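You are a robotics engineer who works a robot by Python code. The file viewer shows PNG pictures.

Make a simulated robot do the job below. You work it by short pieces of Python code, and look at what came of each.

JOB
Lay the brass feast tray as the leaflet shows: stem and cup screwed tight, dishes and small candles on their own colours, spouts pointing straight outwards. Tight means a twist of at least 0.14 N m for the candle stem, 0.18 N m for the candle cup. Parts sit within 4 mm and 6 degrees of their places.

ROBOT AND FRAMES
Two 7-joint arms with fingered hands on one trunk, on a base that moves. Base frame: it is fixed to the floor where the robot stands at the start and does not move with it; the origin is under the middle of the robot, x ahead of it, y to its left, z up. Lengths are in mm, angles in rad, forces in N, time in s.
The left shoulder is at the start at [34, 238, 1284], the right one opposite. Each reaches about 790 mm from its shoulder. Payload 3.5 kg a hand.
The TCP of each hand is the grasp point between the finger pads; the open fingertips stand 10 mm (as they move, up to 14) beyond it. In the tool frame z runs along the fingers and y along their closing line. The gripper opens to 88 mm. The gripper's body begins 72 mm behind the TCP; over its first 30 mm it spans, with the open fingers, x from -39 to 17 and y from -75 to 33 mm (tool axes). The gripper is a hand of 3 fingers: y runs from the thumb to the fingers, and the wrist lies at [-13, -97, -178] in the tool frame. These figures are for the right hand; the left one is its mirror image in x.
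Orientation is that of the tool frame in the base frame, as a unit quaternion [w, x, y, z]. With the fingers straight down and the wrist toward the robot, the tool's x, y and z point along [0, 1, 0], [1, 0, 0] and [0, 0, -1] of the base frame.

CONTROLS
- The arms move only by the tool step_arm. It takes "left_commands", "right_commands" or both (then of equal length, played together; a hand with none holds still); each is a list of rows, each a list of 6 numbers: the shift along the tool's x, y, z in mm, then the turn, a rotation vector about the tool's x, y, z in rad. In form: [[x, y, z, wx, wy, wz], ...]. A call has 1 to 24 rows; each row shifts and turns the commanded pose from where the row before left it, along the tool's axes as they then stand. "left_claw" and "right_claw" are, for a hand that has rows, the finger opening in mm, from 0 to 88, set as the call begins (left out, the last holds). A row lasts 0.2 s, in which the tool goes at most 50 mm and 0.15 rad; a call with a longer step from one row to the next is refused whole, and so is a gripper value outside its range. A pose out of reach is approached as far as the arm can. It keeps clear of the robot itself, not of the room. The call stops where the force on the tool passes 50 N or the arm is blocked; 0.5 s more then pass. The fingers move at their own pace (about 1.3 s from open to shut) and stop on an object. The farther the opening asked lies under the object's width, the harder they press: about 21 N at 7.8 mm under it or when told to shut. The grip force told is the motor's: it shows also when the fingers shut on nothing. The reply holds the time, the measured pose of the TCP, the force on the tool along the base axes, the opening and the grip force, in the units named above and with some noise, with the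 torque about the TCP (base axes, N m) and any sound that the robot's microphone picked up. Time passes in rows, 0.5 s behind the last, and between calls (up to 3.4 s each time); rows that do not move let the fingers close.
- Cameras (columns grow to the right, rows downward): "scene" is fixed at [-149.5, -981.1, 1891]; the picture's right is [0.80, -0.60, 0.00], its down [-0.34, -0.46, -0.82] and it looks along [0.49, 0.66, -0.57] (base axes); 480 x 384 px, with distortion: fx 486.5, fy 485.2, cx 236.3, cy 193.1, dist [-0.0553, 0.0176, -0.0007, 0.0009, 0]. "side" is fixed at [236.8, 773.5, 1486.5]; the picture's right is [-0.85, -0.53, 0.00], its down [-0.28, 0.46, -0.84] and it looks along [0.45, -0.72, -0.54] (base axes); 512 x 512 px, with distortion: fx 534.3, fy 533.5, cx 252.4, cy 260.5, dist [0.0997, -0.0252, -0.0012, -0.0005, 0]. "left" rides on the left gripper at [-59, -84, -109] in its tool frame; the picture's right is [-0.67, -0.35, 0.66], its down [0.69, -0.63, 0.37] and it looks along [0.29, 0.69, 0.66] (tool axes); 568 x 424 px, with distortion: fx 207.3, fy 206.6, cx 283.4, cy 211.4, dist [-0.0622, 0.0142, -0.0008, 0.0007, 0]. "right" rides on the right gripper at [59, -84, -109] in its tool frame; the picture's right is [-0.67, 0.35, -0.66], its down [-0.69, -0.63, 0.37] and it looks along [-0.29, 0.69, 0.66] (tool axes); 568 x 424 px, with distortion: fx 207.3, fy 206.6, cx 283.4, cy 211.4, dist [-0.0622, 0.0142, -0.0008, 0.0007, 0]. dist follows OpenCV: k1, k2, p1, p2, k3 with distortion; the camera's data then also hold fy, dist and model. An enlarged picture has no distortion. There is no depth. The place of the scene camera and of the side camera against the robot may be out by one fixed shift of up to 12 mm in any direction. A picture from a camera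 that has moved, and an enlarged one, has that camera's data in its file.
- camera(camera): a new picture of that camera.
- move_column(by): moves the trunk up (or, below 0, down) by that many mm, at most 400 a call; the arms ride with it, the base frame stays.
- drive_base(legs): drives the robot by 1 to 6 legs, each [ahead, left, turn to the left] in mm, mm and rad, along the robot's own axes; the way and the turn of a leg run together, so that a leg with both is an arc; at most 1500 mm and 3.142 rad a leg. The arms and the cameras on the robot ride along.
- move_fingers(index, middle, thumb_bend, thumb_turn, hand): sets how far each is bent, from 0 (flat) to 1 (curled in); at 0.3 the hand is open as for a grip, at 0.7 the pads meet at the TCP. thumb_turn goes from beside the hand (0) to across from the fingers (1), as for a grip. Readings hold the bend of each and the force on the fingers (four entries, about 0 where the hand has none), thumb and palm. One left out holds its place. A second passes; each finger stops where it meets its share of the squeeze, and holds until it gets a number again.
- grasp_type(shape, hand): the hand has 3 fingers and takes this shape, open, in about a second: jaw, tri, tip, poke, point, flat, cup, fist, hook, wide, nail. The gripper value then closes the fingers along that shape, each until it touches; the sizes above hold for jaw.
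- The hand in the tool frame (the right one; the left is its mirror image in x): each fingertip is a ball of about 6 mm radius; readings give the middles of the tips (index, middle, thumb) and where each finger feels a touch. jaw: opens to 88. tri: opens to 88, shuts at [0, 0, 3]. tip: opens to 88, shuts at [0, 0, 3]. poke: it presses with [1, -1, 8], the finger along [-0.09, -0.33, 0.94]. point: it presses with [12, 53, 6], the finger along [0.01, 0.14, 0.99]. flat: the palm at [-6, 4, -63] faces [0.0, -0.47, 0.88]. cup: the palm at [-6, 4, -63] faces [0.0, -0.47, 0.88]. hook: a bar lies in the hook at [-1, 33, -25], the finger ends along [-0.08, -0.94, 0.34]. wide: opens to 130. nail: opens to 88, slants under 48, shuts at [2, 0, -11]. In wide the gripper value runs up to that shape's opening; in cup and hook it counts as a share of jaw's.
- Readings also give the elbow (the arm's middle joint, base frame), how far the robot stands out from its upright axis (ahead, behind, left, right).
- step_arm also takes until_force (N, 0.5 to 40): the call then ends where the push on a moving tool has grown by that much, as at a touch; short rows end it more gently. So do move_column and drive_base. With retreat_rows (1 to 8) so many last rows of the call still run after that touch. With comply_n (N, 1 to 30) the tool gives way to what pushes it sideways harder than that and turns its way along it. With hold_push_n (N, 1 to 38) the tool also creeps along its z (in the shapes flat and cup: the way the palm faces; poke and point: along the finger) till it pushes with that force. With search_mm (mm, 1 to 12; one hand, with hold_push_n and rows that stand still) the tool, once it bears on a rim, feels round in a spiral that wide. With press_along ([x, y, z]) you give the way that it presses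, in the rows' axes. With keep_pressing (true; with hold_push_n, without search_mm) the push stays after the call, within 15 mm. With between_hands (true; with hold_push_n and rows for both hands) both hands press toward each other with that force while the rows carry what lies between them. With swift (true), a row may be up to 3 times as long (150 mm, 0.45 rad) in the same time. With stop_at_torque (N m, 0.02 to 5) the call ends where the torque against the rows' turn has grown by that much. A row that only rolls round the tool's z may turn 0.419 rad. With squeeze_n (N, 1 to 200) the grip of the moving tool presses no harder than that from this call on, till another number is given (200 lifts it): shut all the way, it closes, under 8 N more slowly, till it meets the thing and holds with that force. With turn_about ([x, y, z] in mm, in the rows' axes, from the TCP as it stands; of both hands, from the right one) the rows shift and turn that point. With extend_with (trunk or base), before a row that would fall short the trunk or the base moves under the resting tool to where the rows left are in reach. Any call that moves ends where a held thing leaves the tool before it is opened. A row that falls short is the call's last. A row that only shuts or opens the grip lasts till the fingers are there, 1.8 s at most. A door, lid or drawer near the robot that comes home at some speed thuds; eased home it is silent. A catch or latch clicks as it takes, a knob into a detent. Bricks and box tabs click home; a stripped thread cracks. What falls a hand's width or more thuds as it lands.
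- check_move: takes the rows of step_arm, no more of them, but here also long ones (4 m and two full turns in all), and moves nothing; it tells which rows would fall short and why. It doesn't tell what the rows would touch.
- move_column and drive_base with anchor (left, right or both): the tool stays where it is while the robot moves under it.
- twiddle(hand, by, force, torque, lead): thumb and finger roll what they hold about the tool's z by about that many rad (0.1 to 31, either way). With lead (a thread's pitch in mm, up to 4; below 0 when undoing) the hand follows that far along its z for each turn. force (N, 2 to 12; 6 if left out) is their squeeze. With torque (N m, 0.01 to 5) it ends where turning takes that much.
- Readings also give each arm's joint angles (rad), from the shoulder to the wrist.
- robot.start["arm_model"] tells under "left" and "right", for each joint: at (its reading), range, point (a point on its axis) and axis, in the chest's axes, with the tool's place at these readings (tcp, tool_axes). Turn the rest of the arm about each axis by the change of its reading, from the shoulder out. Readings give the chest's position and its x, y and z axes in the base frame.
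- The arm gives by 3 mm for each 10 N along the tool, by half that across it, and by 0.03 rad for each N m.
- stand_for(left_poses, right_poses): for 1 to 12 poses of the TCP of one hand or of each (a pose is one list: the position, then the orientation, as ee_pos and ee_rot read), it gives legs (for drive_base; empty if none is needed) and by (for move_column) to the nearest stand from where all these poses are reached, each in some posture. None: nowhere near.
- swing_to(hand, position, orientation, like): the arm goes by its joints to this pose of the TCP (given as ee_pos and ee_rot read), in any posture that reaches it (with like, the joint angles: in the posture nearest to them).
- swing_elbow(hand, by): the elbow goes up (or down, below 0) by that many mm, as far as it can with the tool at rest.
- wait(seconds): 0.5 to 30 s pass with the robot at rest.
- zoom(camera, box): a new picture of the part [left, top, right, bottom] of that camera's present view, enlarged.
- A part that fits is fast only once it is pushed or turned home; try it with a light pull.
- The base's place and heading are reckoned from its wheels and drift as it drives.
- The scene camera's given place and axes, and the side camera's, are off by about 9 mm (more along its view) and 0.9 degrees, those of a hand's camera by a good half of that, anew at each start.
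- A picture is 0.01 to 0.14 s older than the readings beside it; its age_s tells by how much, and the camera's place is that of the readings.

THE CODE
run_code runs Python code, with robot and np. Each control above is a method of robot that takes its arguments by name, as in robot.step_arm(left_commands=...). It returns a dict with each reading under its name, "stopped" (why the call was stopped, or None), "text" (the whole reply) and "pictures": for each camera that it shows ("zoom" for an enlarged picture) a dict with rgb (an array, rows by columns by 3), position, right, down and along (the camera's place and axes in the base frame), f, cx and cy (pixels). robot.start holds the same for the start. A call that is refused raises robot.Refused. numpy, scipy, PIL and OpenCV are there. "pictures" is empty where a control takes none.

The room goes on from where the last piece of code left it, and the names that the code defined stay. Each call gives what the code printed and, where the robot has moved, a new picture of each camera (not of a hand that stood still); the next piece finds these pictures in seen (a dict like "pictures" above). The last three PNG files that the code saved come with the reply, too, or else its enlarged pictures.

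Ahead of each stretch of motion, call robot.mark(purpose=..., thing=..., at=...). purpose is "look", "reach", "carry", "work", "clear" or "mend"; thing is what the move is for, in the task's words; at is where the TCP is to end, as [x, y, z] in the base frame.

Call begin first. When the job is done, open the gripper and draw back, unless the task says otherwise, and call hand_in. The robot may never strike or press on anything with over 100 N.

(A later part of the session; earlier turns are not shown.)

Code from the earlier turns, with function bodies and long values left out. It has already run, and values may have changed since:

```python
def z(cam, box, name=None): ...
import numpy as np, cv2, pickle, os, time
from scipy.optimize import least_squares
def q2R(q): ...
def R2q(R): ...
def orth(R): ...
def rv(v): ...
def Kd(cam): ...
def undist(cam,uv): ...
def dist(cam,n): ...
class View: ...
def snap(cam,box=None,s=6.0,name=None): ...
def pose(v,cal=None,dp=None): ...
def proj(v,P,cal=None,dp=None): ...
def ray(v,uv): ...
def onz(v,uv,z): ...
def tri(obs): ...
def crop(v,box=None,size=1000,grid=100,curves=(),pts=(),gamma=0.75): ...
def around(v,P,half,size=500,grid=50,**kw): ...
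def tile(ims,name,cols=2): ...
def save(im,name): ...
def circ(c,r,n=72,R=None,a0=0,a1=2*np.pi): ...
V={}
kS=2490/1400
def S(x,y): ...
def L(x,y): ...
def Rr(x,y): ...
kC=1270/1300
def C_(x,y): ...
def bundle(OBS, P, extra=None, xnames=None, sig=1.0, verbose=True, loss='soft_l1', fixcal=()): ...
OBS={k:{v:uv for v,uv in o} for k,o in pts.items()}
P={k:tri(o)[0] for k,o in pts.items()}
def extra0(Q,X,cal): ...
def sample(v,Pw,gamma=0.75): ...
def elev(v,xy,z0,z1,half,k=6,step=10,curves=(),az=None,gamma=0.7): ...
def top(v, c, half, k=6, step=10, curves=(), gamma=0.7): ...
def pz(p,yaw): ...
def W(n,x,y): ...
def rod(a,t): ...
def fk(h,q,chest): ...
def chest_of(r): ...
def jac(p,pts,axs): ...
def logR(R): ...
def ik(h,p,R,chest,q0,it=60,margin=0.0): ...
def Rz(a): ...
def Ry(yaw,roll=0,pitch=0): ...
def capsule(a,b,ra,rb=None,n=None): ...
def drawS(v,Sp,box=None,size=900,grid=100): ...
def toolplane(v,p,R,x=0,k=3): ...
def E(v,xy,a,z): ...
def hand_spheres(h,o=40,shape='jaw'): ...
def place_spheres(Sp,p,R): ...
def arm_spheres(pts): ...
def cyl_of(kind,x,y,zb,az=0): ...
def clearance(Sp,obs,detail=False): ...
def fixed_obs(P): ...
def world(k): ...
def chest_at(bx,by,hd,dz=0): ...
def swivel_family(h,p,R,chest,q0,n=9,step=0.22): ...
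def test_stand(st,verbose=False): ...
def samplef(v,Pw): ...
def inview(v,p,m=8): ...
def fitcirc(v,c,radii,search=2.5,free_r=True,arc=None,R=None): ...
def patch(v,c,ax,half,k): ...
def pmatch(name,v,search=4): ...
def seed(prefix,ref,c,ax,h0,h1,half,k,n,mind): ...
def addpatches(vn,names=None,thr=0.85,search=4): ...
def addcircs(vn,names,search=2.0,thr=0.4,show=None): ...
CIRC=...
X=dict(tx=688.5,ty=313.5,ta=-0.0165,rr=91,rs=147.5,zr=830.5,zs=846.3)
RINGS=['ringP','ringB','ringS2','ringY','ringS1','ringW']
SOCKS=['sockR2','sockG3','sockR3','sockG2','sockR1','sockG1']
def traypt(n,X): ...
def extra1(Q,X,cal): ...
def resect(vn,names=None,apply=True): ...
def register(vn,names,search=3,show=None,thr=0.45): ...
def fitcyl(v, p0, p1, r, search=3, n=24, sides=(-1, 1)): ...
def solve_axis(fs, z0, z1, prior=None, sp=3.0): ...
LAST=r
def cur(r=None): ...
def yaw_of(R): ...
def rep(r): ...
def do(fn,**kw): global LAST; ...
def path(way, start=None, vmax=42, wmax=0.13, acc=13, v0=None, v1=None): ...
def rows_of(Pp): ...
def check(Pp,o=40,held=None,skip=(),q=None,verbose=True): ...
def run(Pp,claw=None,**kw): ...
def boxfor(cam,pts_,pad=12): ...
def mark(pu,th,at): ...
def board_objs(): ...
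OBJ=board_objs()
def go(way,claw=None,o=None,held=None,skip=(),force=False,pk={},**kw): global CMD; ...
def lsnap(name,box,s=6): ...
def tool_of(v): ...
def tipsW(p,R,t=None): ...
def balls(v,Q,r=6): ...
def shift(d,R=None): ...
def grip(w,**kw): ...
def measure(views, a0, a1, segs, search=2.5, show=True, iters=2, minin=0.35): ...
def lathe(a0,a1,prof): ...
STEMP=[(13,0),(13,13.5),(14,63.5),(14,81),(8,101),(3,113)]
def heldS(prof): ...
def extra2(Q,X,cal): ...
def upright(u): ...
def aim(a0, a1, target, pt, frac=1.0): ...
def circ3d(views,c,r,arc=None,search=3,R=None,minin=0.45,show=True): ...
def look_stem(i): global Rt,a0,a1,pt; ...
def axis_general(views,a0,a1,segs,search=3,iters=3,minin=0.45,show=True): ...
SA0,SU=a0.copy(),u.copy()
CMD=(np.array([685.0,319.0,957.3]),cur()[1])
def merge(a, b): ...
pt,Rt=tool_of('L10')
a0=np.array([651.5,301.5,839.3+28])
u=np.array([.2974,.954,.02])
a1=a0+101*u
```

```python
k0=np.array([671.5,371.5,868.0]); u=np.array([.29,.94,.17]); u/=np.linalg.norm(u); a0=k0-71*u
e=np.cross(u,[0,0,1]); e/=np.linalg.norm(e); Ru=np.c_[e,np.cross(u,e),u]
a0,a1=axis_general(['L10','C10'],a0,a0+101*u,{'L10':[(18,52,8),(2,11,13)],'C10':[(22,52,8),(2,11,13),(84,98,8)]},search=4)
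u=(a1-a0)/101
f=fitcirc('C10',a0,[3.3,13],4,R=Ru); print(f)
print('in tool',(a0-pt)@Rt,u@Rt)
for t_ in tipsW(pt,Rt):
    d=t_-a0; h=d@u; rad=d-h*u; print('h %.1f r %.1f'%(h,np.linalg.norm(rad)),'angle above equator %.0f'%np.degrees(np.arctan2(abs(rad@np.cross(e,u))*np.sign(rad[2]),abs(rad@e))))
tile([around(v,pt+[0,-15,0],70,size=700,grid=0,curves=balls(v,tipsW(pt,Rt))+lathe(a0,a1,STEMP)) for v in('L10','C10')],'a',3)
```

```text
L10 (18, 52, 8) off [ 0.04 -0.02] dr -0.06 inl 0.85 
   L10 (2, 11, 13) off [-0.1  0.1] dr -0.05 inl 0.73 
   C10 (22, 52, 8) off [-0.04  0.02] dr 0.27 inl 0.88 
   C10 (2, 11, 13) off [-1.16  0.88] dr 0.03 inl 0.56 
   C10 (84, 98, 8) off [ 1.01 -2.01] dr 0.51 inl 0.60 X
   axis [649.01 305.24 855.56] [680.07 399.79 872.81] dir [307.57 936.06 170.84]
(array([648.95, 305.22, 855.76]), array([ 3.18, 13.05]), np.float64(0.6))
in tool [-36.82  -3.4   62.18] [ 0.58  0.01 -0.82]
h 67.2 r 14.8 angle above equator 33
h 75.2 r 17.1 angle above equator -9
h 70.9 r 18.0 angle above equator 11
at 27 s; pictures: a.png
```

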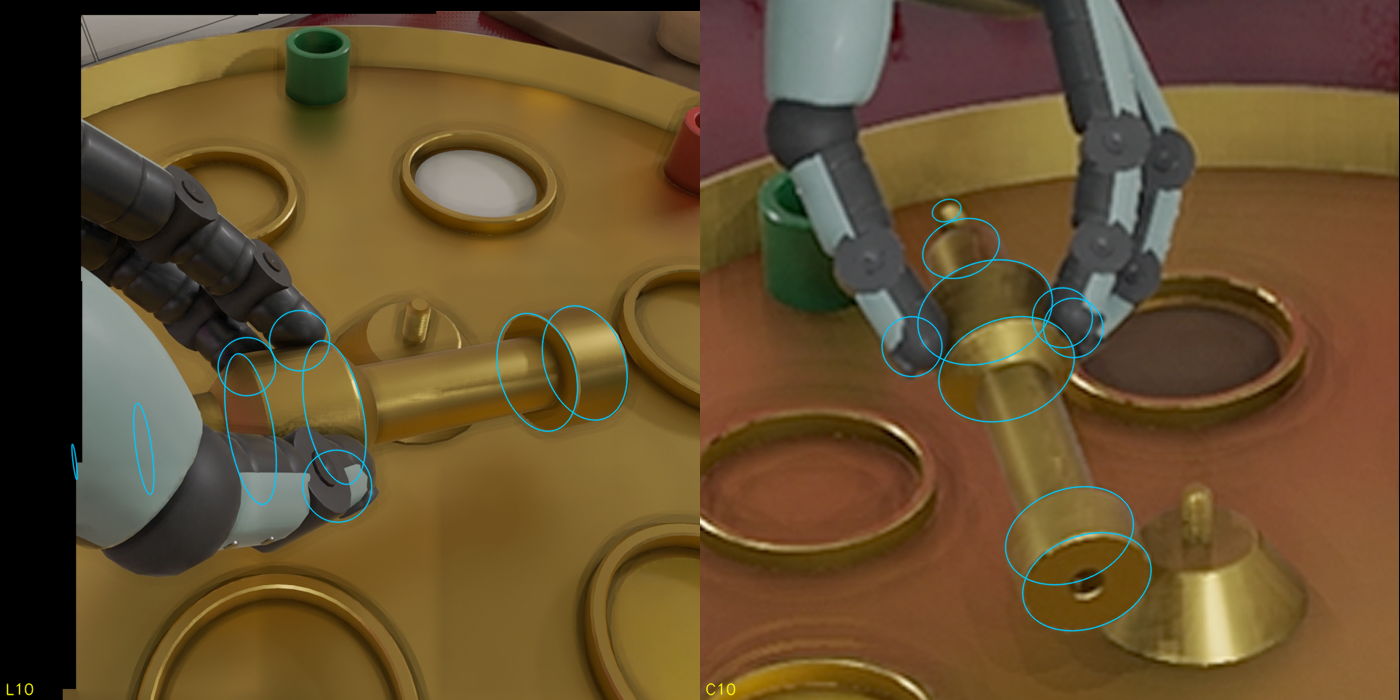

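```python
A0T=(a0-pt)@Rt; UT=u@Rt; roll=np.degrees(np.arctan2(UT[0],-UT[2])); print(roll)
STUD=np.array([X['tx'],X['ty'],P['boss'][2]+12]); print(STUD)
R2=Ry(25,roll); R2=upright(R2@UT)@R2; p2=STUD+[0,0,9]-R2@A0T
HS=np.vstack([capsule(A0T+UT*a,A0T+UT*b,r_) for a,b,r_ in((6,8,13),(14,62,8),(70,74,14))])
Pp=path([(p2+[-5,15,12],R2,25),(p2,R2)],start=CMD,vmax=30,wmax=0.12,acc=8); ok,w,q1=check(Pp,24,HS)
print([np.round(p+R@A0T).tolist() for p,R in Pp])
def screw_path(start,axis_xy,ang,step=0.12,dz=0):
    n=int(np.ceil(abs(ang)/step)); c=np.array([axis_xy[0],axis_xy[1],0]); 
    return [(c+Rz(-ang*t)@(start[0]-c)+[0,0,dz*t],Rz(-ang*t)@start[1]) for t in np.linspace(0,1,n+1)]
for ang in(1.5,2.0,2.5): check(screw_path((p2-[0,0,14],R2),STUD,ang),24,q=q1)
```

```text
35.3285425527449
[684.88 320.97 854.77]
rows 17 ik True {'hand': (31.6, 'rings', 'row0', 54), 'arm': (43.8, 'pot', 'row0', 0), 'held': (-3.5, 'boss', 'row10', 0)} end elbow [ 402.14  342.75 1033.1 ] q [-0.16  0.59  0.34  1.88  0.62 -2.35  1.47]
[[649.0, 305.0, 857.0], [650.0, 304.0, 856.0], [652.0, 304.0, 856.0], [655.0, 303.0, 855.0], [658.0, 302.0, 854.0], [661.0, 303.0, 853.0], [665.0, 304.0, 852.0], [668.0, 306.0, 852.0], [670.0, 308.0, 853.0], [673.0, 311.0, 854.0], [675.0, 315.0, 856.0], [677.0, 319.0, 859.0], [678.0, 323.0, 862.0], [679.0, 326.0, 865.0], [681.0, 328.0, 867.0], [682.0, 327.0, 868.0], [684.0, 325.0, 866.0], [685.0, 321.0, 864.0]]
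rows 13 ik True {'hand': (57.0, 'boss', 'row13', 38), 'arm': (136.1, 'jugP', 'row0', 2), 'held': (999,)} end elbow [ 375.44  493.67 1252.91] q [-1.02  1.23  0.25  1.97  0.03 -0.34  0.69]
rows 17 ik True {'hand': (57.0, 'boss', 'row14', 38), 'arm': (136.1, 'jugP', 'row0', 2), 'held': (999,)} end elbow [ 388.49  490.63 1268.15] q [-1.05  1.29  0.26  1.74 -0.28  0.36  0.39]
rows 21 ik True {'hand': (57.0, 'boss', 'row14', 38), 'arm': (106.4, 'pot', 'row21', 0), 'held': (999,)} end elbow [ 427.17  473.41 1261.58] q [-0.87  1.39  0.11  1.43 -0.55  1.01  0.  ]
at 27 s; pictures: none, as the robot has not moved
```

```python
off=CMD[0]-pt
mark('mend','candle stem',p2)
Rm=CMD[1]@rv(logR(CMD[1].T@R2)*0.4)
r=go([(p2+[-12,32,-8],Rm,30),(p2+[-2,4,14],R2,14),(p2+off*0.5,R2)],o=24,held=HS,pk=dict(vmax=30,wmax=0.13,acc=8))
def look_stem(i,guess):
    global pt,Rt,a0,a1
    L_,S_,Cc='L%d'%i,'S%d'%i,'C%d'%i
    lsnap(L_,boxfor('left',[STUD+[0,0,110],STUD+[0,0,-30]]+[P[n] for n in RINGS],pad=25)); snap('side',[130,315,215,400],name=S_); snap('scene',[175,140,255,204],name=Cc)
    register(L_,RINGS+SOCKS+['boss'],3,thr=0.45)
    pt,Rt=tool_of(L_); print('tool',pt,Rt[:,2]*1000,'read',cur()[0],'cmd',CMD[0])
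    a0,u=pt+Rt@guess[0],Rt@guess[1]; a1=a0+101*u
    tile([elev(v,STUD,820,980,36,k=5.5,curves=lathe(a0,a1,STEMP)+[circ(P['boss'],12)]) for v in(S_,Cc,L_)],'a',3)
if r: look_stem(11,(A0T,UT))
```

```text
rows 16 ik True {'hand': (31.6, 'rings', 'row0', 54), 'arm': (43.8, 'pot', 'row0', 0), 'held': (1.7, 'boss', 'row16', 0)} end elbow [ 410.41  358.82 1047.17] q [-0.18  0.67  0.29  1.88  0.73 -2.39  1.58]
t 27.5 stop: stopped in row 2 (left hand): the held thing left the tool; the commanded pose is now the measured one | p [674.6 371.1 878.4] yaw -17.2 zaxis [-207.18 -664.33 -718.16] | F [0.1, -0.3, -0.6] T [0.0, 0.0, -0.01] | open 0.1 grip 4.4 [0.0, 0.0, 0.1, 0.1, 0.0, 0.1]
   tips [[-4.0, 2.6, 3.7], [9.5, 3.6, 4.0], [-0.5, -7.4, 1.9]] elbow [372.1, 395.1, 1060.4] q [-0.337, 0.632, 0.974, 1.035, 2.136, -1.681, -0.103] chest [105.2, 50.6, 1278.4]
   !! left joints allow a turn about the tool's z of: [0.524, -2.793]
   !! stopped in row 2 (left hand): the held thing left the tool; the commanded pose is now the measured one
   err [-15.47  54.43 -57.82] [-1411.06   -88.53  -615.  ]
L11 n,med,max,dp: 15 0.2 0.8 [ 0.4  -0.08 -1.27] [ 0.41  0.33 -0.23] ['ringP', 'ringS2', 'ringY', 'ringS1', 'ringW', 'sockR1', 'sockG1', 'boss']
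tool [674.56 371.1  876.58] [-209.31 -663.94 -717.9 ] read [674.6 371.1 878.4] cmd [674.6 371.1 878.4]
at 28 s; pictures: scene, left, side, a.png
```

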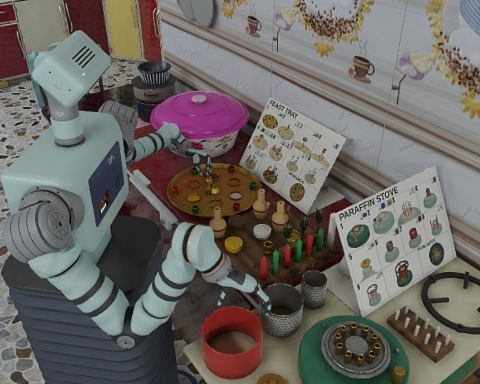

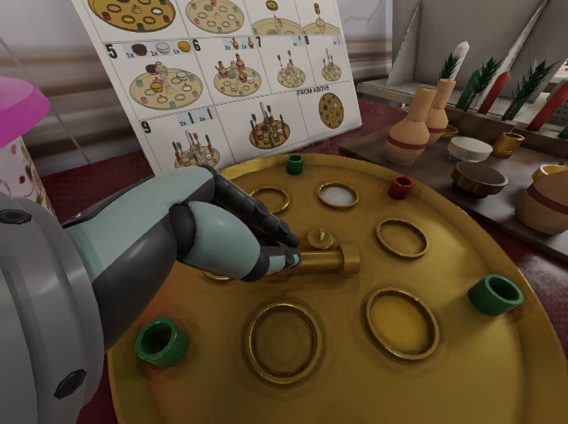

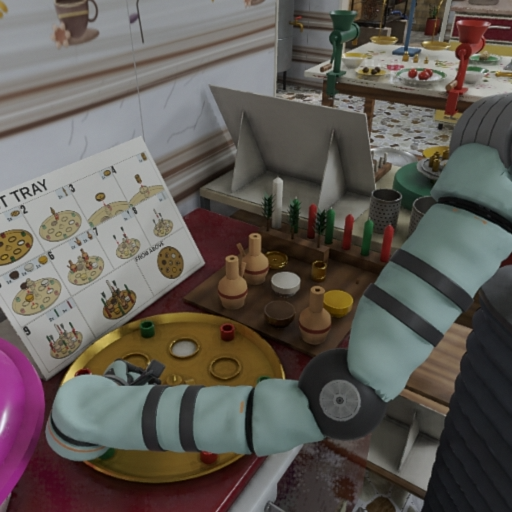

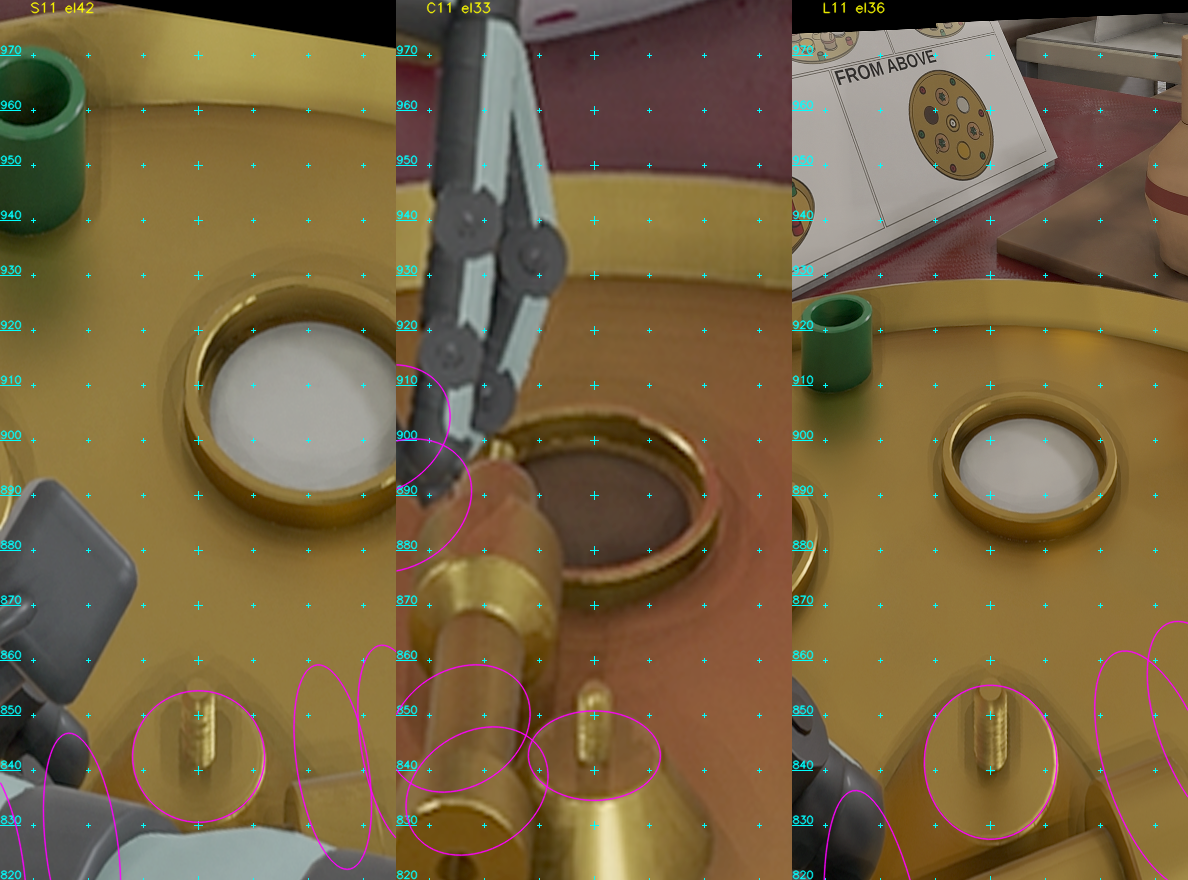

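```python
CMD=(np.array([674.6,371.1,877.6]),cur()[1])
lsnap('L12',[200,150,450,400]); snap('scene',[175,150,255,214],name='C12')
register('L12',RINGS+['sockR1','sockG1','boss'],3,thr=0.45)
tile([top(v,[670,345,840.5],90,k=4,step=20) for v in('L12','C12')],'a',2)
```

```text
L12 n,med,max,dp: 8 0.22 0.6 [ 0.5  -0.07 -1.21] [ 0.52  0.74 -0.38] ['ringP', 'ringS2', 'ringY', 'ringS1', 'ringW', 'sockR1', 'sockG1', 'boss']
at 28 s; pictures: a.png
```

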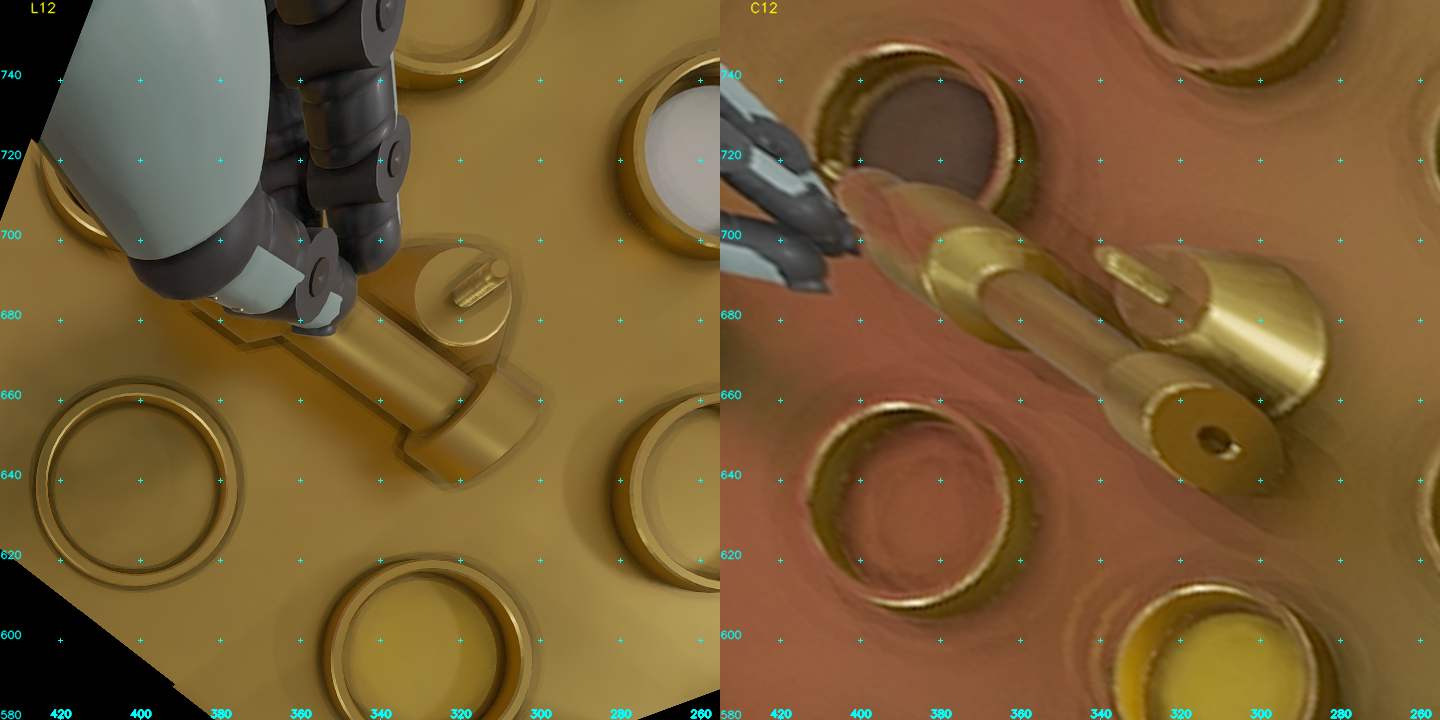

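```python
u=np.array([.57,.82,.015]); u/=np.linalg.norm(u); a0=np.array([651,312,839.7])
a0,a1=axis_general(['L12','C12'],a0,a0+101*u,{'L12':[(18,46,8),(2,11,13)],'C12':[(22,52,8),(2,11,13),(65,78,14)]},search=3)
u=(a1-a0)/101; e=np.cross(u,[0,0,1]); e/=np.linalg.norm(e); Ru=np.c_[e,np.cross(u,e),u]
f=circ3d(['C12'],a0,[3.3,13],R=Ru); C,_=pose(V['C12']); d=f-C; f=C+d*(839.8-C[2])/d[2]; print('foot centre at z 839.8',f)
for v in('L12','C12'):
    for h0,h1,r_ in((18,46,8),(2,11,13),(65,78,14)):
        g=fitcyl(v,a0+u*h0,a0+u*h1,r_,2); C,_=pose(V[v]); 
        if g: print(v,h0,g['inl'],[np.round(C+(q-C)*(839.8+0.016*h-C[2])/(q-C)[2],1) for q,h in((g['q0'],h0),(g['q1'],h1))])
tile([top(v,[680,355,840.5],70,k=5,step=20,curves=lathe(a0,a1,STEMP)) for v in('L12','C12')],'a',2)
```

```text
L12 (18, 46, 8) off [ 0.1  -0.02] dr 0.02 inl 1.00 
   L12 (2, 11, 13) off [-0.07 -0.11] dr -0.21 inl 0.81 
   C12 (22, 52, 8) off [-0.06 -0.05] dr 0.16 inl 0.81 
   C12 (2, 11, 13) off [ 0.14 -0.02] dr -0.02 inl 0.71 
   C12 (65, 78, 14) off [-0.03  0.28] dr -0.29 inl 0.58 
   axis [650.53 312.35 839.08] [709.25 394.49 841.56] dir [581.43 813.22  24.55]
   circ [np.float64(3.3), np.float64(13.0)] [650.72 312.7  839.65] [('C12', 0.0, 0.59)]
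foot centre at z 839.8 [650.6  312.51 839.8 ]
L12 18 1.0 [array([660.9, 327.3, 840.1]), array([677.1, 349.9, 840.5])]
L12 2 0.7916666666666666 [array([651.4, 314.5, 839.8]), array([656.6, 321.8, 840. ])]
L12 65 0.5833333333333334 [array([688.1, 365.4, 840.8]), array([695.6, 376. , 841. ])]
C12 18 0.6458333333333334 [array([660.5, 326.4, 840.1]), array([677. , 349.4, 840.5])]
C12 2 0.7083333333333334 [array([651.3, 313. , 839.8]), array([656.4, 320.5, 840. ])]
C12 65 0.5833333333333334 [array([688.2, 365. , 840.8]), array([696. , 375.5, 841. ])]
at 28 s; pictures: a.png
```

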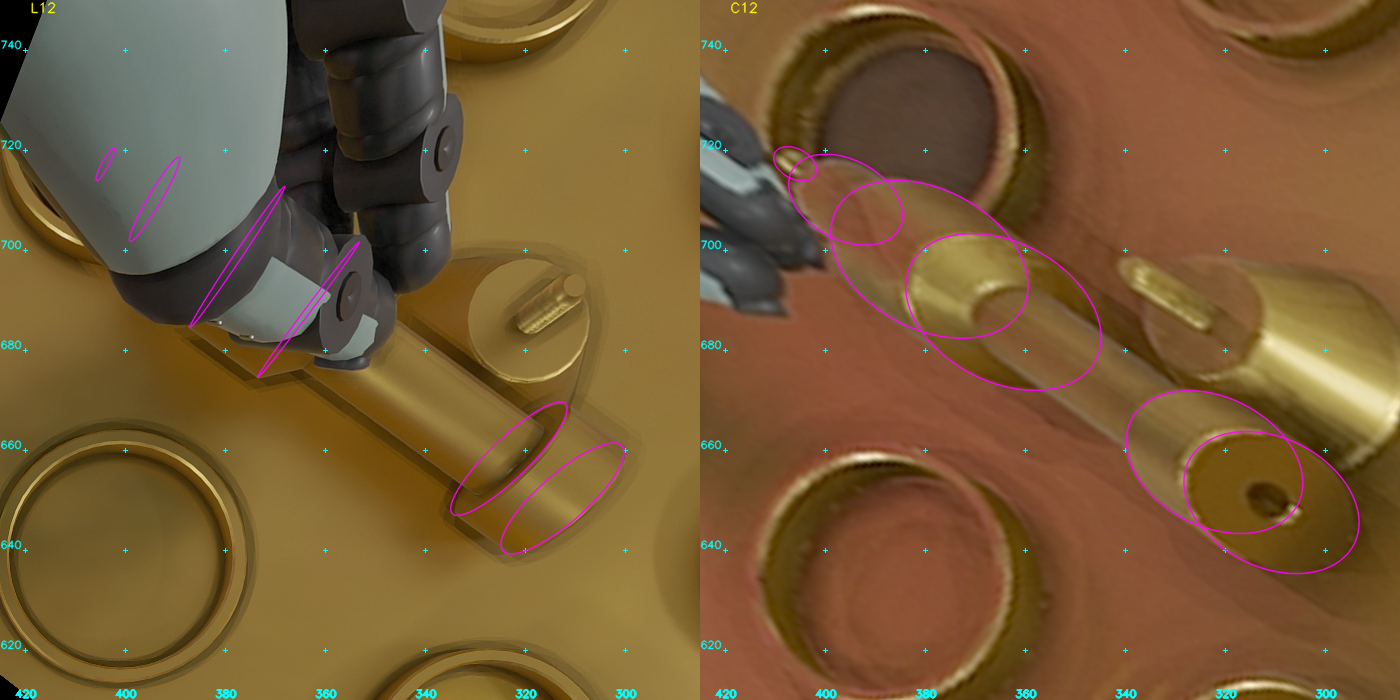

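```python
SA0=np.array([650.5,312.5,839.6]); SU=np.array([.581,.814,.017]); SU/=np.linalg.norm(SU); azs=np.degrees(np.arctan2(SU[1],SU[0])); ZF=X['zr']-5.6
Rg=Ry(azs-90,-30); pg=SA0+71*SU+[0,0,1.2]
def standup(start,a0,u,dyaw,n=20,lift=1.0):
    e=np.cross(u,[0,0,1]); e/=np.linalg.norm(e); piv=a0-13*np.cross(e,u); tot=np.arccos(u[2]); out=[]
    for t in np.linspace(0,1,n+1):
        s=0.5*t+0.5*t*t*(3-2*t); Q=Rz(np.radians(dyaw)*s)@rv(e*tot*s); out.append((piv+Q@(start[0]-piv)+[0,0,lift*s**3],Q@start[1]))
    return out,piv+Q@(a0-piv)
Pp=path([(pg+[0,0,26],Rg,12),(pg,Rg)],start=CMD); ok,w,q1=check(Pp,42)
for dy in(0,20,35):
    P2,foot=standup((pg,Rg),SA0,SU,dy); ok,w,q2=check(P2,24,q=q1); print(foot)
    print(robot.check_move(left_commands=rows_of([CMD,Pp[len(Pp)//2],Pp[-1]]+P2[1:]))['text'].split('\n')[0])
mark('mend','candle stem',pg)
go([(pg+[0,0,22],Rg)],claw=42,squeeze_n=16)
lsnap('L13',[200,130,480,424]); snap('scene',[175,150,255,214],name='C13')
register('L13',RINGS+['sockR1','sockG1','boss'],3,thr=0.45)
pt,Rt=tool_of('L13'); print('tool',pt,Rt[:,2]*1000,'read',cur()[0],'cmd',CMD[0],'goal',pg)
tile([around(v,pt+[0,-15,-15],60,size=700,grid=0,curves=balls(v,tipsW(pt,Rt))+lathe(SA0,SA0+101*SU,STEMP)) for v in('L13','C13')],'a',3)
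```

```text
rows 7 ik True {'hand': (2.5, 'rings', 'row7', 18), 'arm': (20.8, 'pot', 'row7', 0), 'held': (999,)} end elbow [ 427.25  381.56 1074.95] q [-0.18  0.75  0.89  0.79  1.98 -1.75 -0.46]
rows 20 ik True {'hand': (5.2, 'rings', 'row0', 57), 'arm': (20.8, 'pot', 'row0', 0), 'held': (999,)} end elbow [191.59 241.75 997.65] q [-0.43 -0.18  0.62  2.12 -0.11 -0.68 -0.58]
[643.08 302.1  826.6 ]
every row is in reach
rows 20 ik True {'hand': (5.2, 'rings', 'row0', 57), 'arm': (20.8, 'pot', 'row0', 0), 'held': (999,)} end elbow [232.31 235.75 985.08] q [-0.31 -0.1   0.5   2.05 -0.51 -1.11  0.08]
[647.15 300.15 826.6 ]
every row is in reach
rows 20 ik True {'hand': (5.2, 'rings', 'row0', 57), 'arm': (20.8, 'pot', 'row0', 0), 'held': (999,)} end elbow [276.55 230.53 978.14] q [-0.18 -0.01  0.46  1.94 -0.53 -1.48  0.41]
[650.51 299.68 826.6 ]
every row is in reach
rows 7 ik True {'hand': (19.8, 'pot', 'row7', 113), 'arm': (24.1, 'pot', 'row7', 0), 'held': (999,)} end elbow [ 417.11  390.18 1076.66] q [-0.22  0.75  0.89  0.9   2.02 -1.77 -0.37]
t 29.5 stop: None | p [691.9 368.2 863.6] yaw -35.7 zaxis [-292.89 -406.61 -865.38] | F [-1.0, 0.2, 0.4] T [-0.01, 0.01, -0.02] | open 40.7 grip 0.0 [0.0, 0.0, 0.0, 0.0, 0.0, 0.0]
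   tips [[-4.4, 26.9, 3.1], [9.6, 27.2, 3.6], [-0.1, -28.4, 2.1]] elbow [414.0, 392.0, 1075.1] q [-0.239, 0.742, 0.89, 0.93, 2.032, -1.772, -0.36] chest [105.3, 50.4, 1278.5]
   !! left joints allow a turn about the tool's z of: [0.349, -2.967]
   err [ 0.16 -2.08 -0.41] [-0.45  1.58 -2.57]
L13 n,med,max,dp: 6 0.21 0.5 [-0.3   1.63 -0.85] [-0.65  0.15  0.99] ['ringS2', 'ringY', 'ringS1', 'ringW', 'sockG1', 'boss']
tool [692.   369.6  862.74] [-290.98 -407.2  -865.75] read [691.9 368.2 863.6] cmd [691.74 370.28 864.01] goal [691.74 370.28 842.01]
at 29 s; pictures: scene, left, side, a.png
```

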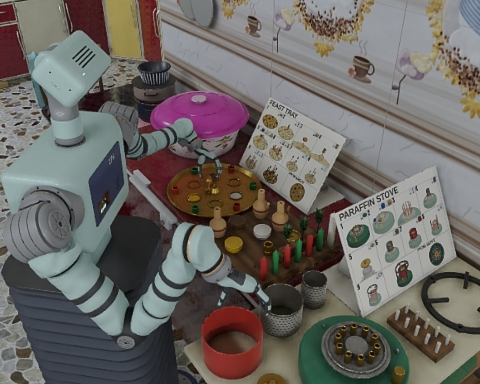

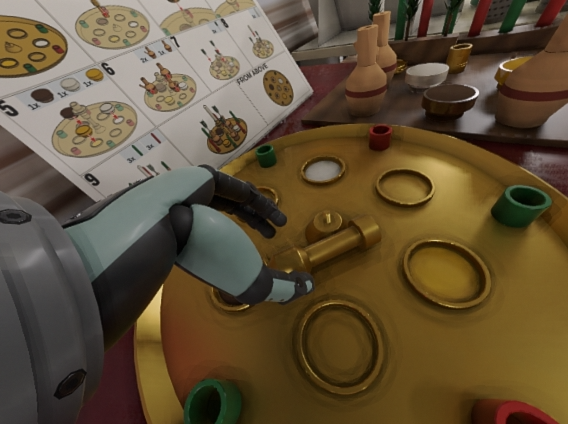

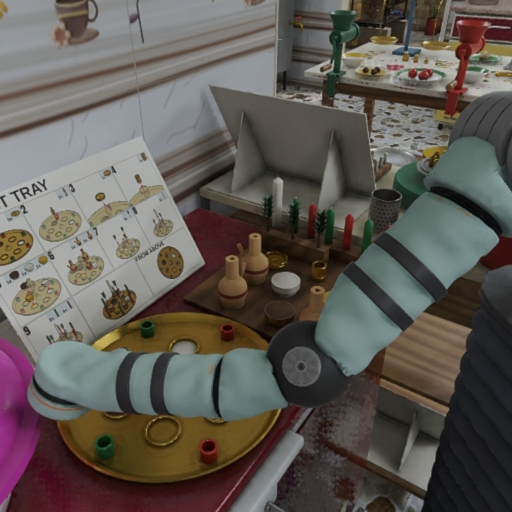

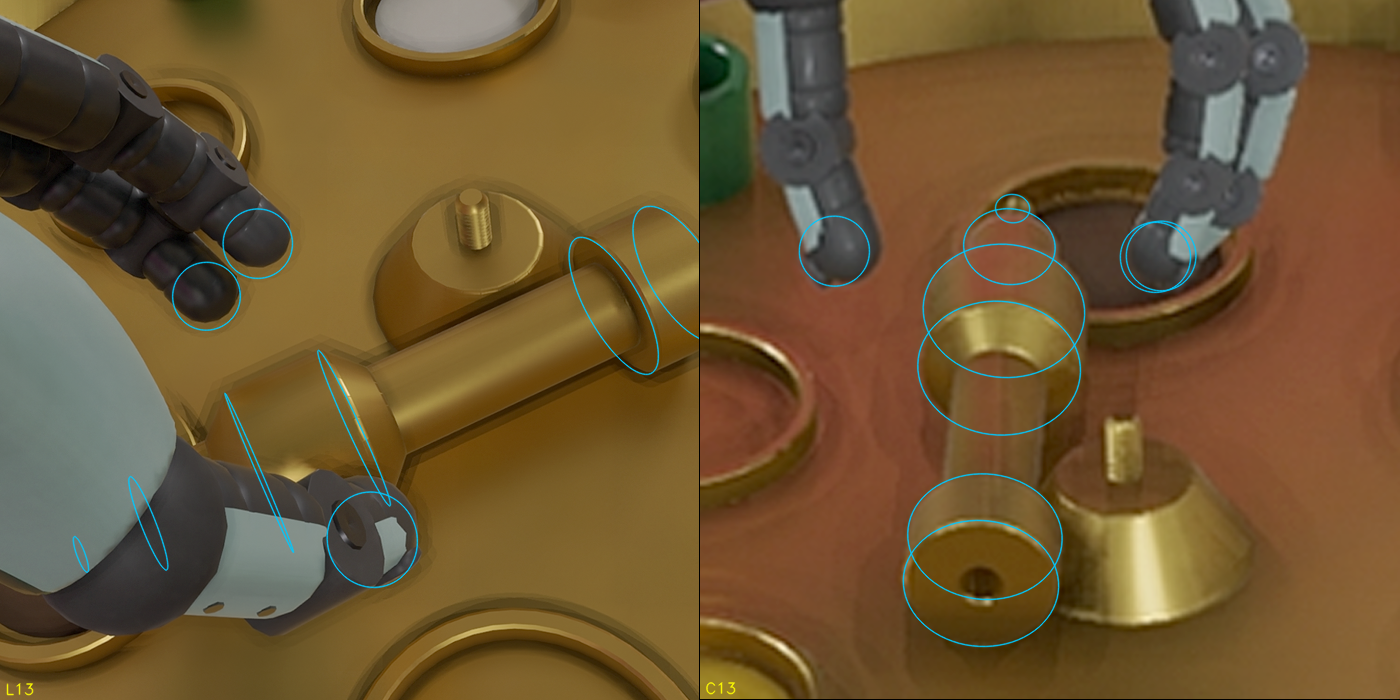

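```python
snap('side',[0,300,130,512],s=3,name='S13')
def potres(x):
    c=np.array([x[0],x[1],x[2]]); cc=circ(c,x[3],720); r=[]
    for v,uvs in (('S0',[(152*kS,915*kS),(130*kS,800*kS),(60*kS,715*kS),(135*kS,1020*kS),(70*kS,1150*kS)]),('C0',[(611*kC,150*kC),(560*kC,240*kC),(420*kC,292*kC),(280*kC,305*kC),(60*kC,245*kC),(12*kC,195*kC)])):
        u=proj(V[v],cc)
        for uv in uvs: r.append(np.linalg.norm(u-uv,axis=1).min())
    return r
o=least_squares(potres,[857,677,940,210]); print(o.x,o.fun)
c=o.x; 
tile([crop('Cw',[400,230,800,520],700,0,curves=[circ(c[:3],c[3]),circ([c[0],c[1],c[2]+40],c[3]-25),circ([c[0],c[1],c[2]+70],c[3]-85)]),crop('S13',None,700,0,curves=[circ(c[:3],c[3]),circ([c[0],c[1],c[2]+40],c[3]-25)])],'a')
_fo=fixed_obs; POT=c.copy()
def fixed_obs(P):
    o=_fo(P); o['pot']=[(POT[0],POT[1],POT[3]-d,823,POT[2]+h) for d,h in((0,15),(15,40),(40,60),(85,80),(POT[3]-35,110))]; return o
check(path([shift([0,0,-21])],start=CMD),42)
```

```text
[850.78 681.53 950.99 211.66] [ 3.44  3.26  2.32  5.13  3.64  2.48  0.63  1.85  2.32 10.03  3.76]
rows 3 ik True {'hand': (-2.7, 'pot', 'row3', 113), 'arm': (1.7, 'pot', 'row3', 0), 'held': (999,)} end elbow [ 426.86  382.26 1075.58] q [-0.18  0.75  0.88  0.79  1.99 -1.75 -0.46]
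at 29 s; pictures: a.png
```

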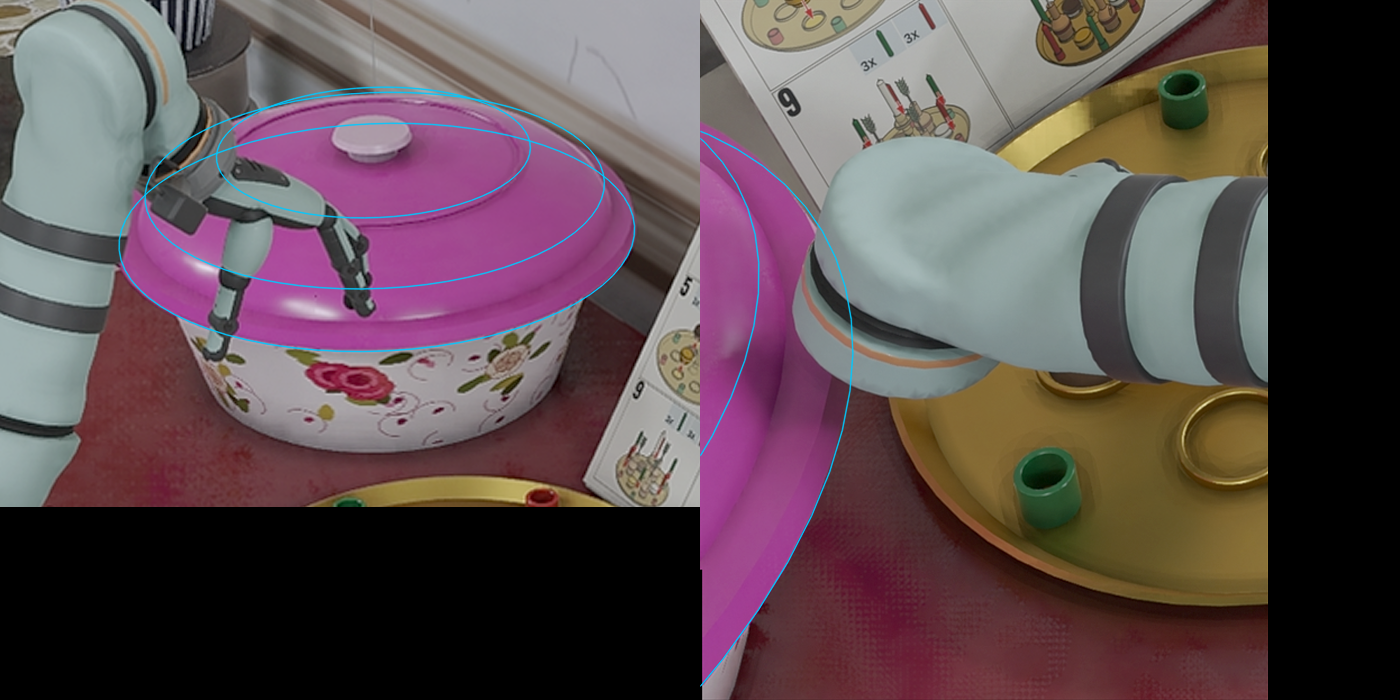

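```python
Rg=Ry(azs-90,-22); pg=SA0+70.5*SU+[0,0,1.0]
off=CMD[0]-pt; print(off)
mark('mend','candle stem',pg)
r=go([(pg+off+[0,0,14],Rg,5),(pg+off,Rg)],o=42,until_force=5)
if r and not r['stopped']: grip(0,squeeze_n=16); 
lsnap('L14',[200,130,480,424]); snap('scene',[175,150,255,214],name='C14')
register('L14',RINGS+['sockR1','sockG1','boss'],3,thr=0.45)
pt,Rt=tool_of('L14'); print('tool',pt,Rt[:,2]*1000,'read',cur()[0],'cmd',CMD[0],'goal',pg)
a0,a1=axis_general(['L14','C14'],SA0,SA0+101*SU,{'L14':[(18,52,8),(2,11,13)],'C14':[(22,52,8),(2,11,13),(65,78,14)]},search=3)
def contacts(a0,u):
    e=np.cross(u,[0,0,1]); e/=np.linalg.norm(e)
    for t_ in tipsW(pt,Rt):
        d=t_-a0; h=d@u; rad=d-h*u; print('h %.1f r %.1f'%(h,np.linalg.norm(rad)),'angle above equator %.0f'%np.degrees(np.arctan2(rad@np.cross(e,u),abs(rad@e))))
contacts(a0,(a1-a0)/101)
tile([around(v,pt+[-8,-15,0],60,size=700,grid=0,curves=balls(v,tipsW(pt,Rt))+lathe(a0,a1,STEMP)) for v in('L14','C14')],'a',3)
```

```text
[-0.26  0.68  1.27]
rows 4 ik True {'hand': (3.0, 'rings', 'row4', 18), 'arm': (13.3, 'pot', 'row0', 0), 'held': (999,)} end elbow [ 396.95  385.91 1062.43] q [-0.25  0.67  0.89  1.03  1.87 -1.63 -0.45]
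t 30.9 stop: None | p [690.  370.2 842.2] yaw -35.6 zaxis [-221.99 -306.09 -925.76] | F [0.2, -0.2, -0.3] T [0.01, -0.05, 0.03] | open 40.7 grip 0.1 [0.0, 0.0, 0.1, 0.0, 0.0, 0.0]
   tips [[-4.4, 26.9, 3.1], [9.6, 27.2, 3.6], [-0.1, -28.4, 2.1]] elbow [394.3, 384.2, 1063.4] q [-0.265, 0.668, 0.89, 1.044, 1.876, -1.634, -0.445] chest [105.1, 50.3, 1278.5]
   !! left joints allow a turn about the tool's z of: [0.524, -3.142]
   err [-1.19 -0.36 -0.87] [-1.59  4.27 -1.32]
t 32.2 stop: None | p [690.1 370.  841.9] yaw -35.6 zaxis [-221.99 -306.09 -925.76] | F [-0.2, 0.6, -0.7] T [0.01, 0.02, 0.01] | open 22.5 grip 16.2 [8.0, 4.4, 0.0, 0.0, 12.4, 0.1]
   tips [[-5.1, 15.7, 3.1], [10.2, 16.2, 2.8], [0.0, -18.5, 1.9]] elbow [394.1, 384.2, 1060.1] q [-0.265, 0.667, 0.89, 1.044, 1.876, -1.632, -0.443] chest [105.3, 50.3, 1278.5]
    left_mean force: [0.35, -0.16, 0.08]
    left_touch: [[-4.2, 13.6, 2.7], [9.0, 11.7, 1.6], [0.8, -15.2, 2.3]]
   !! left joints allow a turn about the tool's z of: [0.524, -3.142]
L14 n,med,max,dp: 7 0.23 1.0 [ 0.88  0.56 -1.05] [ 1.05  0.69 -0.64] ['ringP', 'ringS2', 'ringY', 'ringS1', 'ringW', 'sockG1', 'boss']
tool [691.15 371.02 841.34] [-222.06 -304.59 -926.24] read [690.1 370.  841.9] cmd [691.19 370.56 843.07] goal [691.45 369.87 841.8 ]
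   L14 (18, 52, 8) off [-0. -0.] dr 0.00 inl 1.00 
   L14 (2, 11, 13) off [ 0.01 -0.  ] dr 0.00 inl 0.98 
   C14 (22, 52, 8) off [ 0.07 -0.1 ] dr 0.17 inl 0.79 
   C14 (2, 11, 13) off [0.01 0.02] dr -0.09 inl 0.85 
   C14 (65, 78, 14) off [-0.88  1.41] dr -0.61 inl 0.60 X
   axis [650.06 312.82 839.25] [708.06 395.48 841.17] dir [574.27 818.45  18.97]
h 65.2 r 15.8 angle above equator -1
h 79.4 r 17.5 angle above equator -20
h 70.7 r 18.3 angle above equator -3
at 32 s; pictures: scene, left, side, a.png
```

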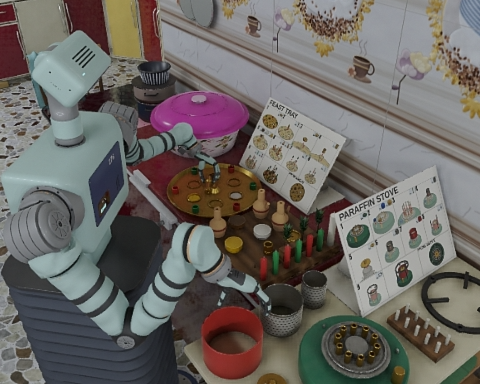

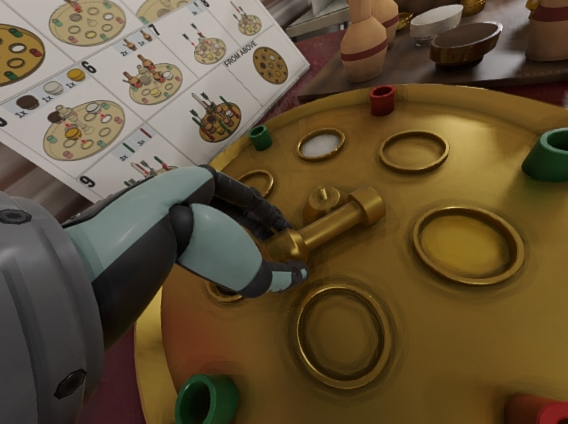

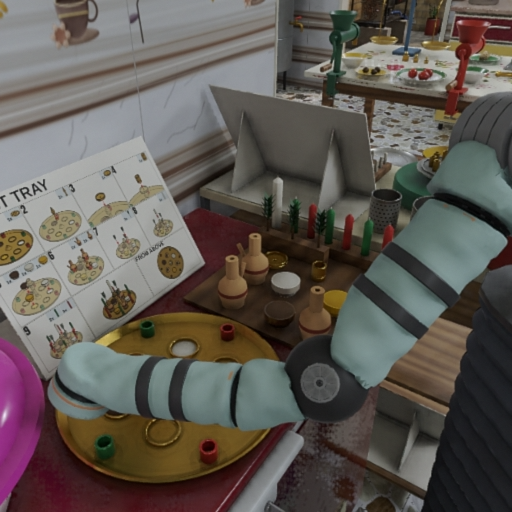

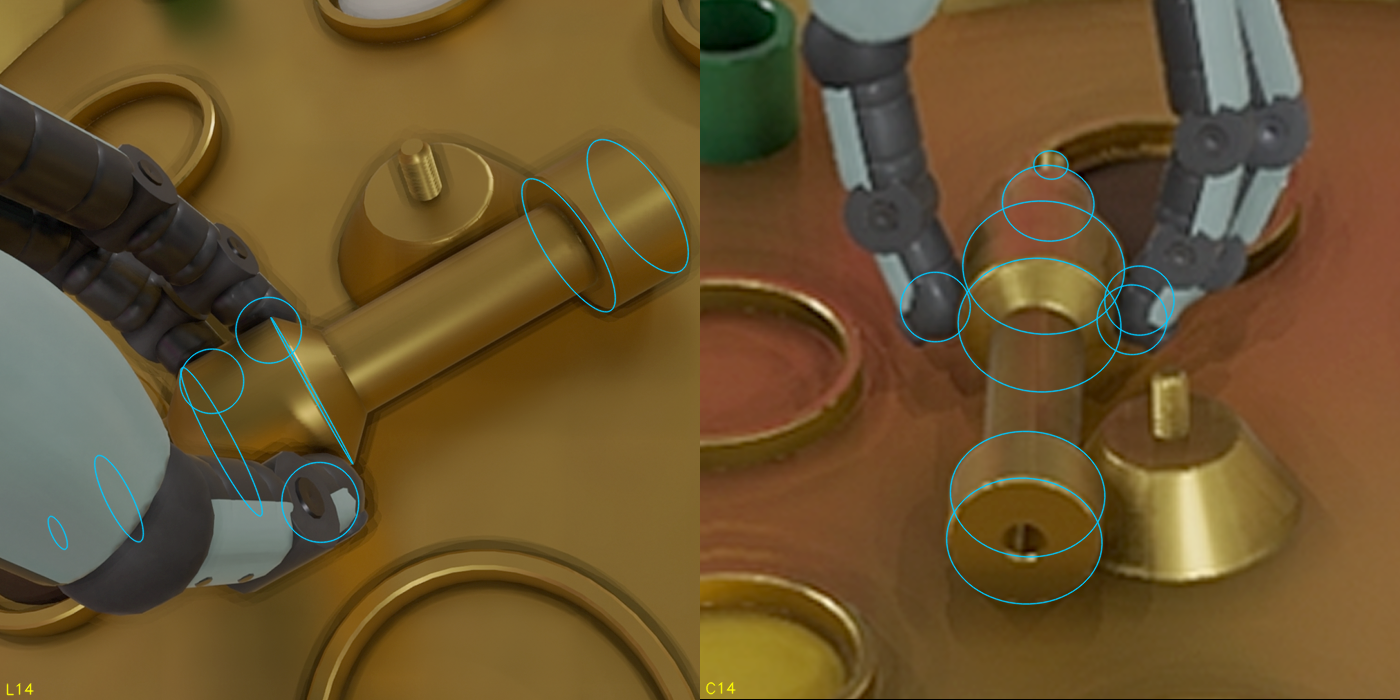

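```python
u=(a1-a0)/101; off=CMD[0]-pt
P2,foot=standup((pt,CMD[1]),a0,u,20,n=18,lift=1.0); P2=[(p+off,R) for p,R in P2]; print(foot); check(P2,24)
A0T=(a0-pt)@Rt; UT=u@Rt
mark('mend','candle stem',P2[-1][0])
r=run(P2[:11]); CMD=P2[10] if not r['stopped'] else cur()
def look_free(i,segsL,segsC,segsS=None):
    global pt,Rt,a0,a1
    L_,S_,Cc='L%d'%i,'S%d'%i,'C%d'%i
    lsnap(L_,[200,80,520,400]); snap('scene',[170,145,250,209],name=Cc); snap('side',[140,330,225,415],name=S_)
    register(L_,RINGS+SOCKS+['boss'],3,thr=0.5)
    pt,Rt=tool_of(L_); print('tool',pt,Rt[:,2]*1000,'read',cur()[0],'cmd',CMD[0])
    a0,u=pt+Rt@A0T,Rt@UT; sg={L_:segsL,Cc:segsC,S_:segsS or []}
    a0,a1=axis_general([L_,Cc,S_],a0,a0+101*u,sg,search=4); print('in tool',(a0-pt)@Rt,(a1-a0)@Rt/101*1000,'was',A0T,UT*1000)
    tile([around(v,a0+(a1-a0)*0.5,70,size=520,grid=0,curves=balls(v,tipsW(pt,Rt))+lathe(a0,a1,STEMP)) for v in(L_,Cc,S_)],'a',3)
look_free(15,[(18,52,8),(2,11,13)],[(22,52,8),(2,11,13)],[(18,50,8),(2,11,13),(64,78,14)])
```

```text
[646.82 300.46 826.26]
rows 18 ik True {'hand': (6.0, 'rings', 'row0', 58), 'arm': (26.4, 'pot', 'row0', 0), 'held': (999,)} end elbow [229.29 217.43 984.26] q [-0.28 -0.15  0.51  1.99 -0.76 -1.03  0.1 ]
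t 34.7 stop: None | p [662.8 341.8 892.2] yaw -23.8 zaxis [ 188.65  435.5  -880.2 ] | F [-0.1, 1.4, -0.5] T [0.01, -0.01, -0.03] | open 20.5 grip 15.7 [9.3, 5.6, 0.1, 0.0, 14.6, 0.0]
   tips [[-3.6, 16.1, 3.6], [8.8, 15.6, 3.1], [0.1, -18.8, 2.1]] elbow [263.5, 338.5, 1009.7] q [-0.447, 0.208, 0.733, 2.054, 0.607, -1.248, -0.079] chest [105.9, 50.9, 1277.2]
    left_touch: [[-3.8, 12.1, 3.5], [7.8, 11.7, 1.6], [-0.1, -15.3, 2.7]]
   !! left joints allow a turn about the tool's z of: [4.887, -0.873]
   err [-1.04 -1.26 -0.41] [-5.65 -0.59  3.15]
L15 n,med,max,dp: 10 0.35 0.6 [ 0.43  1.91 -0.07] [ 1.12  1.05 -0.17] ['ringP', 'ringS2', 'ringY', 'ringS1', 'ringW', 'sockG3', 'sockG1']
tool [663.25 343.58 892.48] [ 187.72  437.89 -879.21] read [662.8 341.8 892.2] cmd [663.84 343.06 892.61]
   L15 (18, 52, 8) off [ 0.   -0.07] dr -0.05 inl 0.92 
   L15 (2, 11, 13) off [ 0.02 -0.05] dr 0.03 inl 0.62 
   C15 (22, 52, 8) off [0.26 0.37] dr -0.10 inl 0.98 
   C15 (2, 11, 13) off [0.11 0.08] dr -0.18 inl 0.75 
   S15 (18, 50, 8) off [ 0.37 -0.23] dr -0.12 inl 0.58 
   S15 (2, 11, 13) off [ 0.11 -0.22] dr -0.18 inl 0.65 
   S15 (64, 78, 14) off [ 0.07 -0.01] dr 0.03 inl 0.96 
   axis [647.56 304.44 835.1 ] [669.56 360.25 916.35] dir [217.85 552.59 804.48]
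in tool [-64.39   1.78  30.37] [ 905.01  -28.49 -424.44] was [-65.2    0.5   28.78] [ 918.89   -9.84 -394.38]
at 35 s; pictures: scene, left, side, a.png
```

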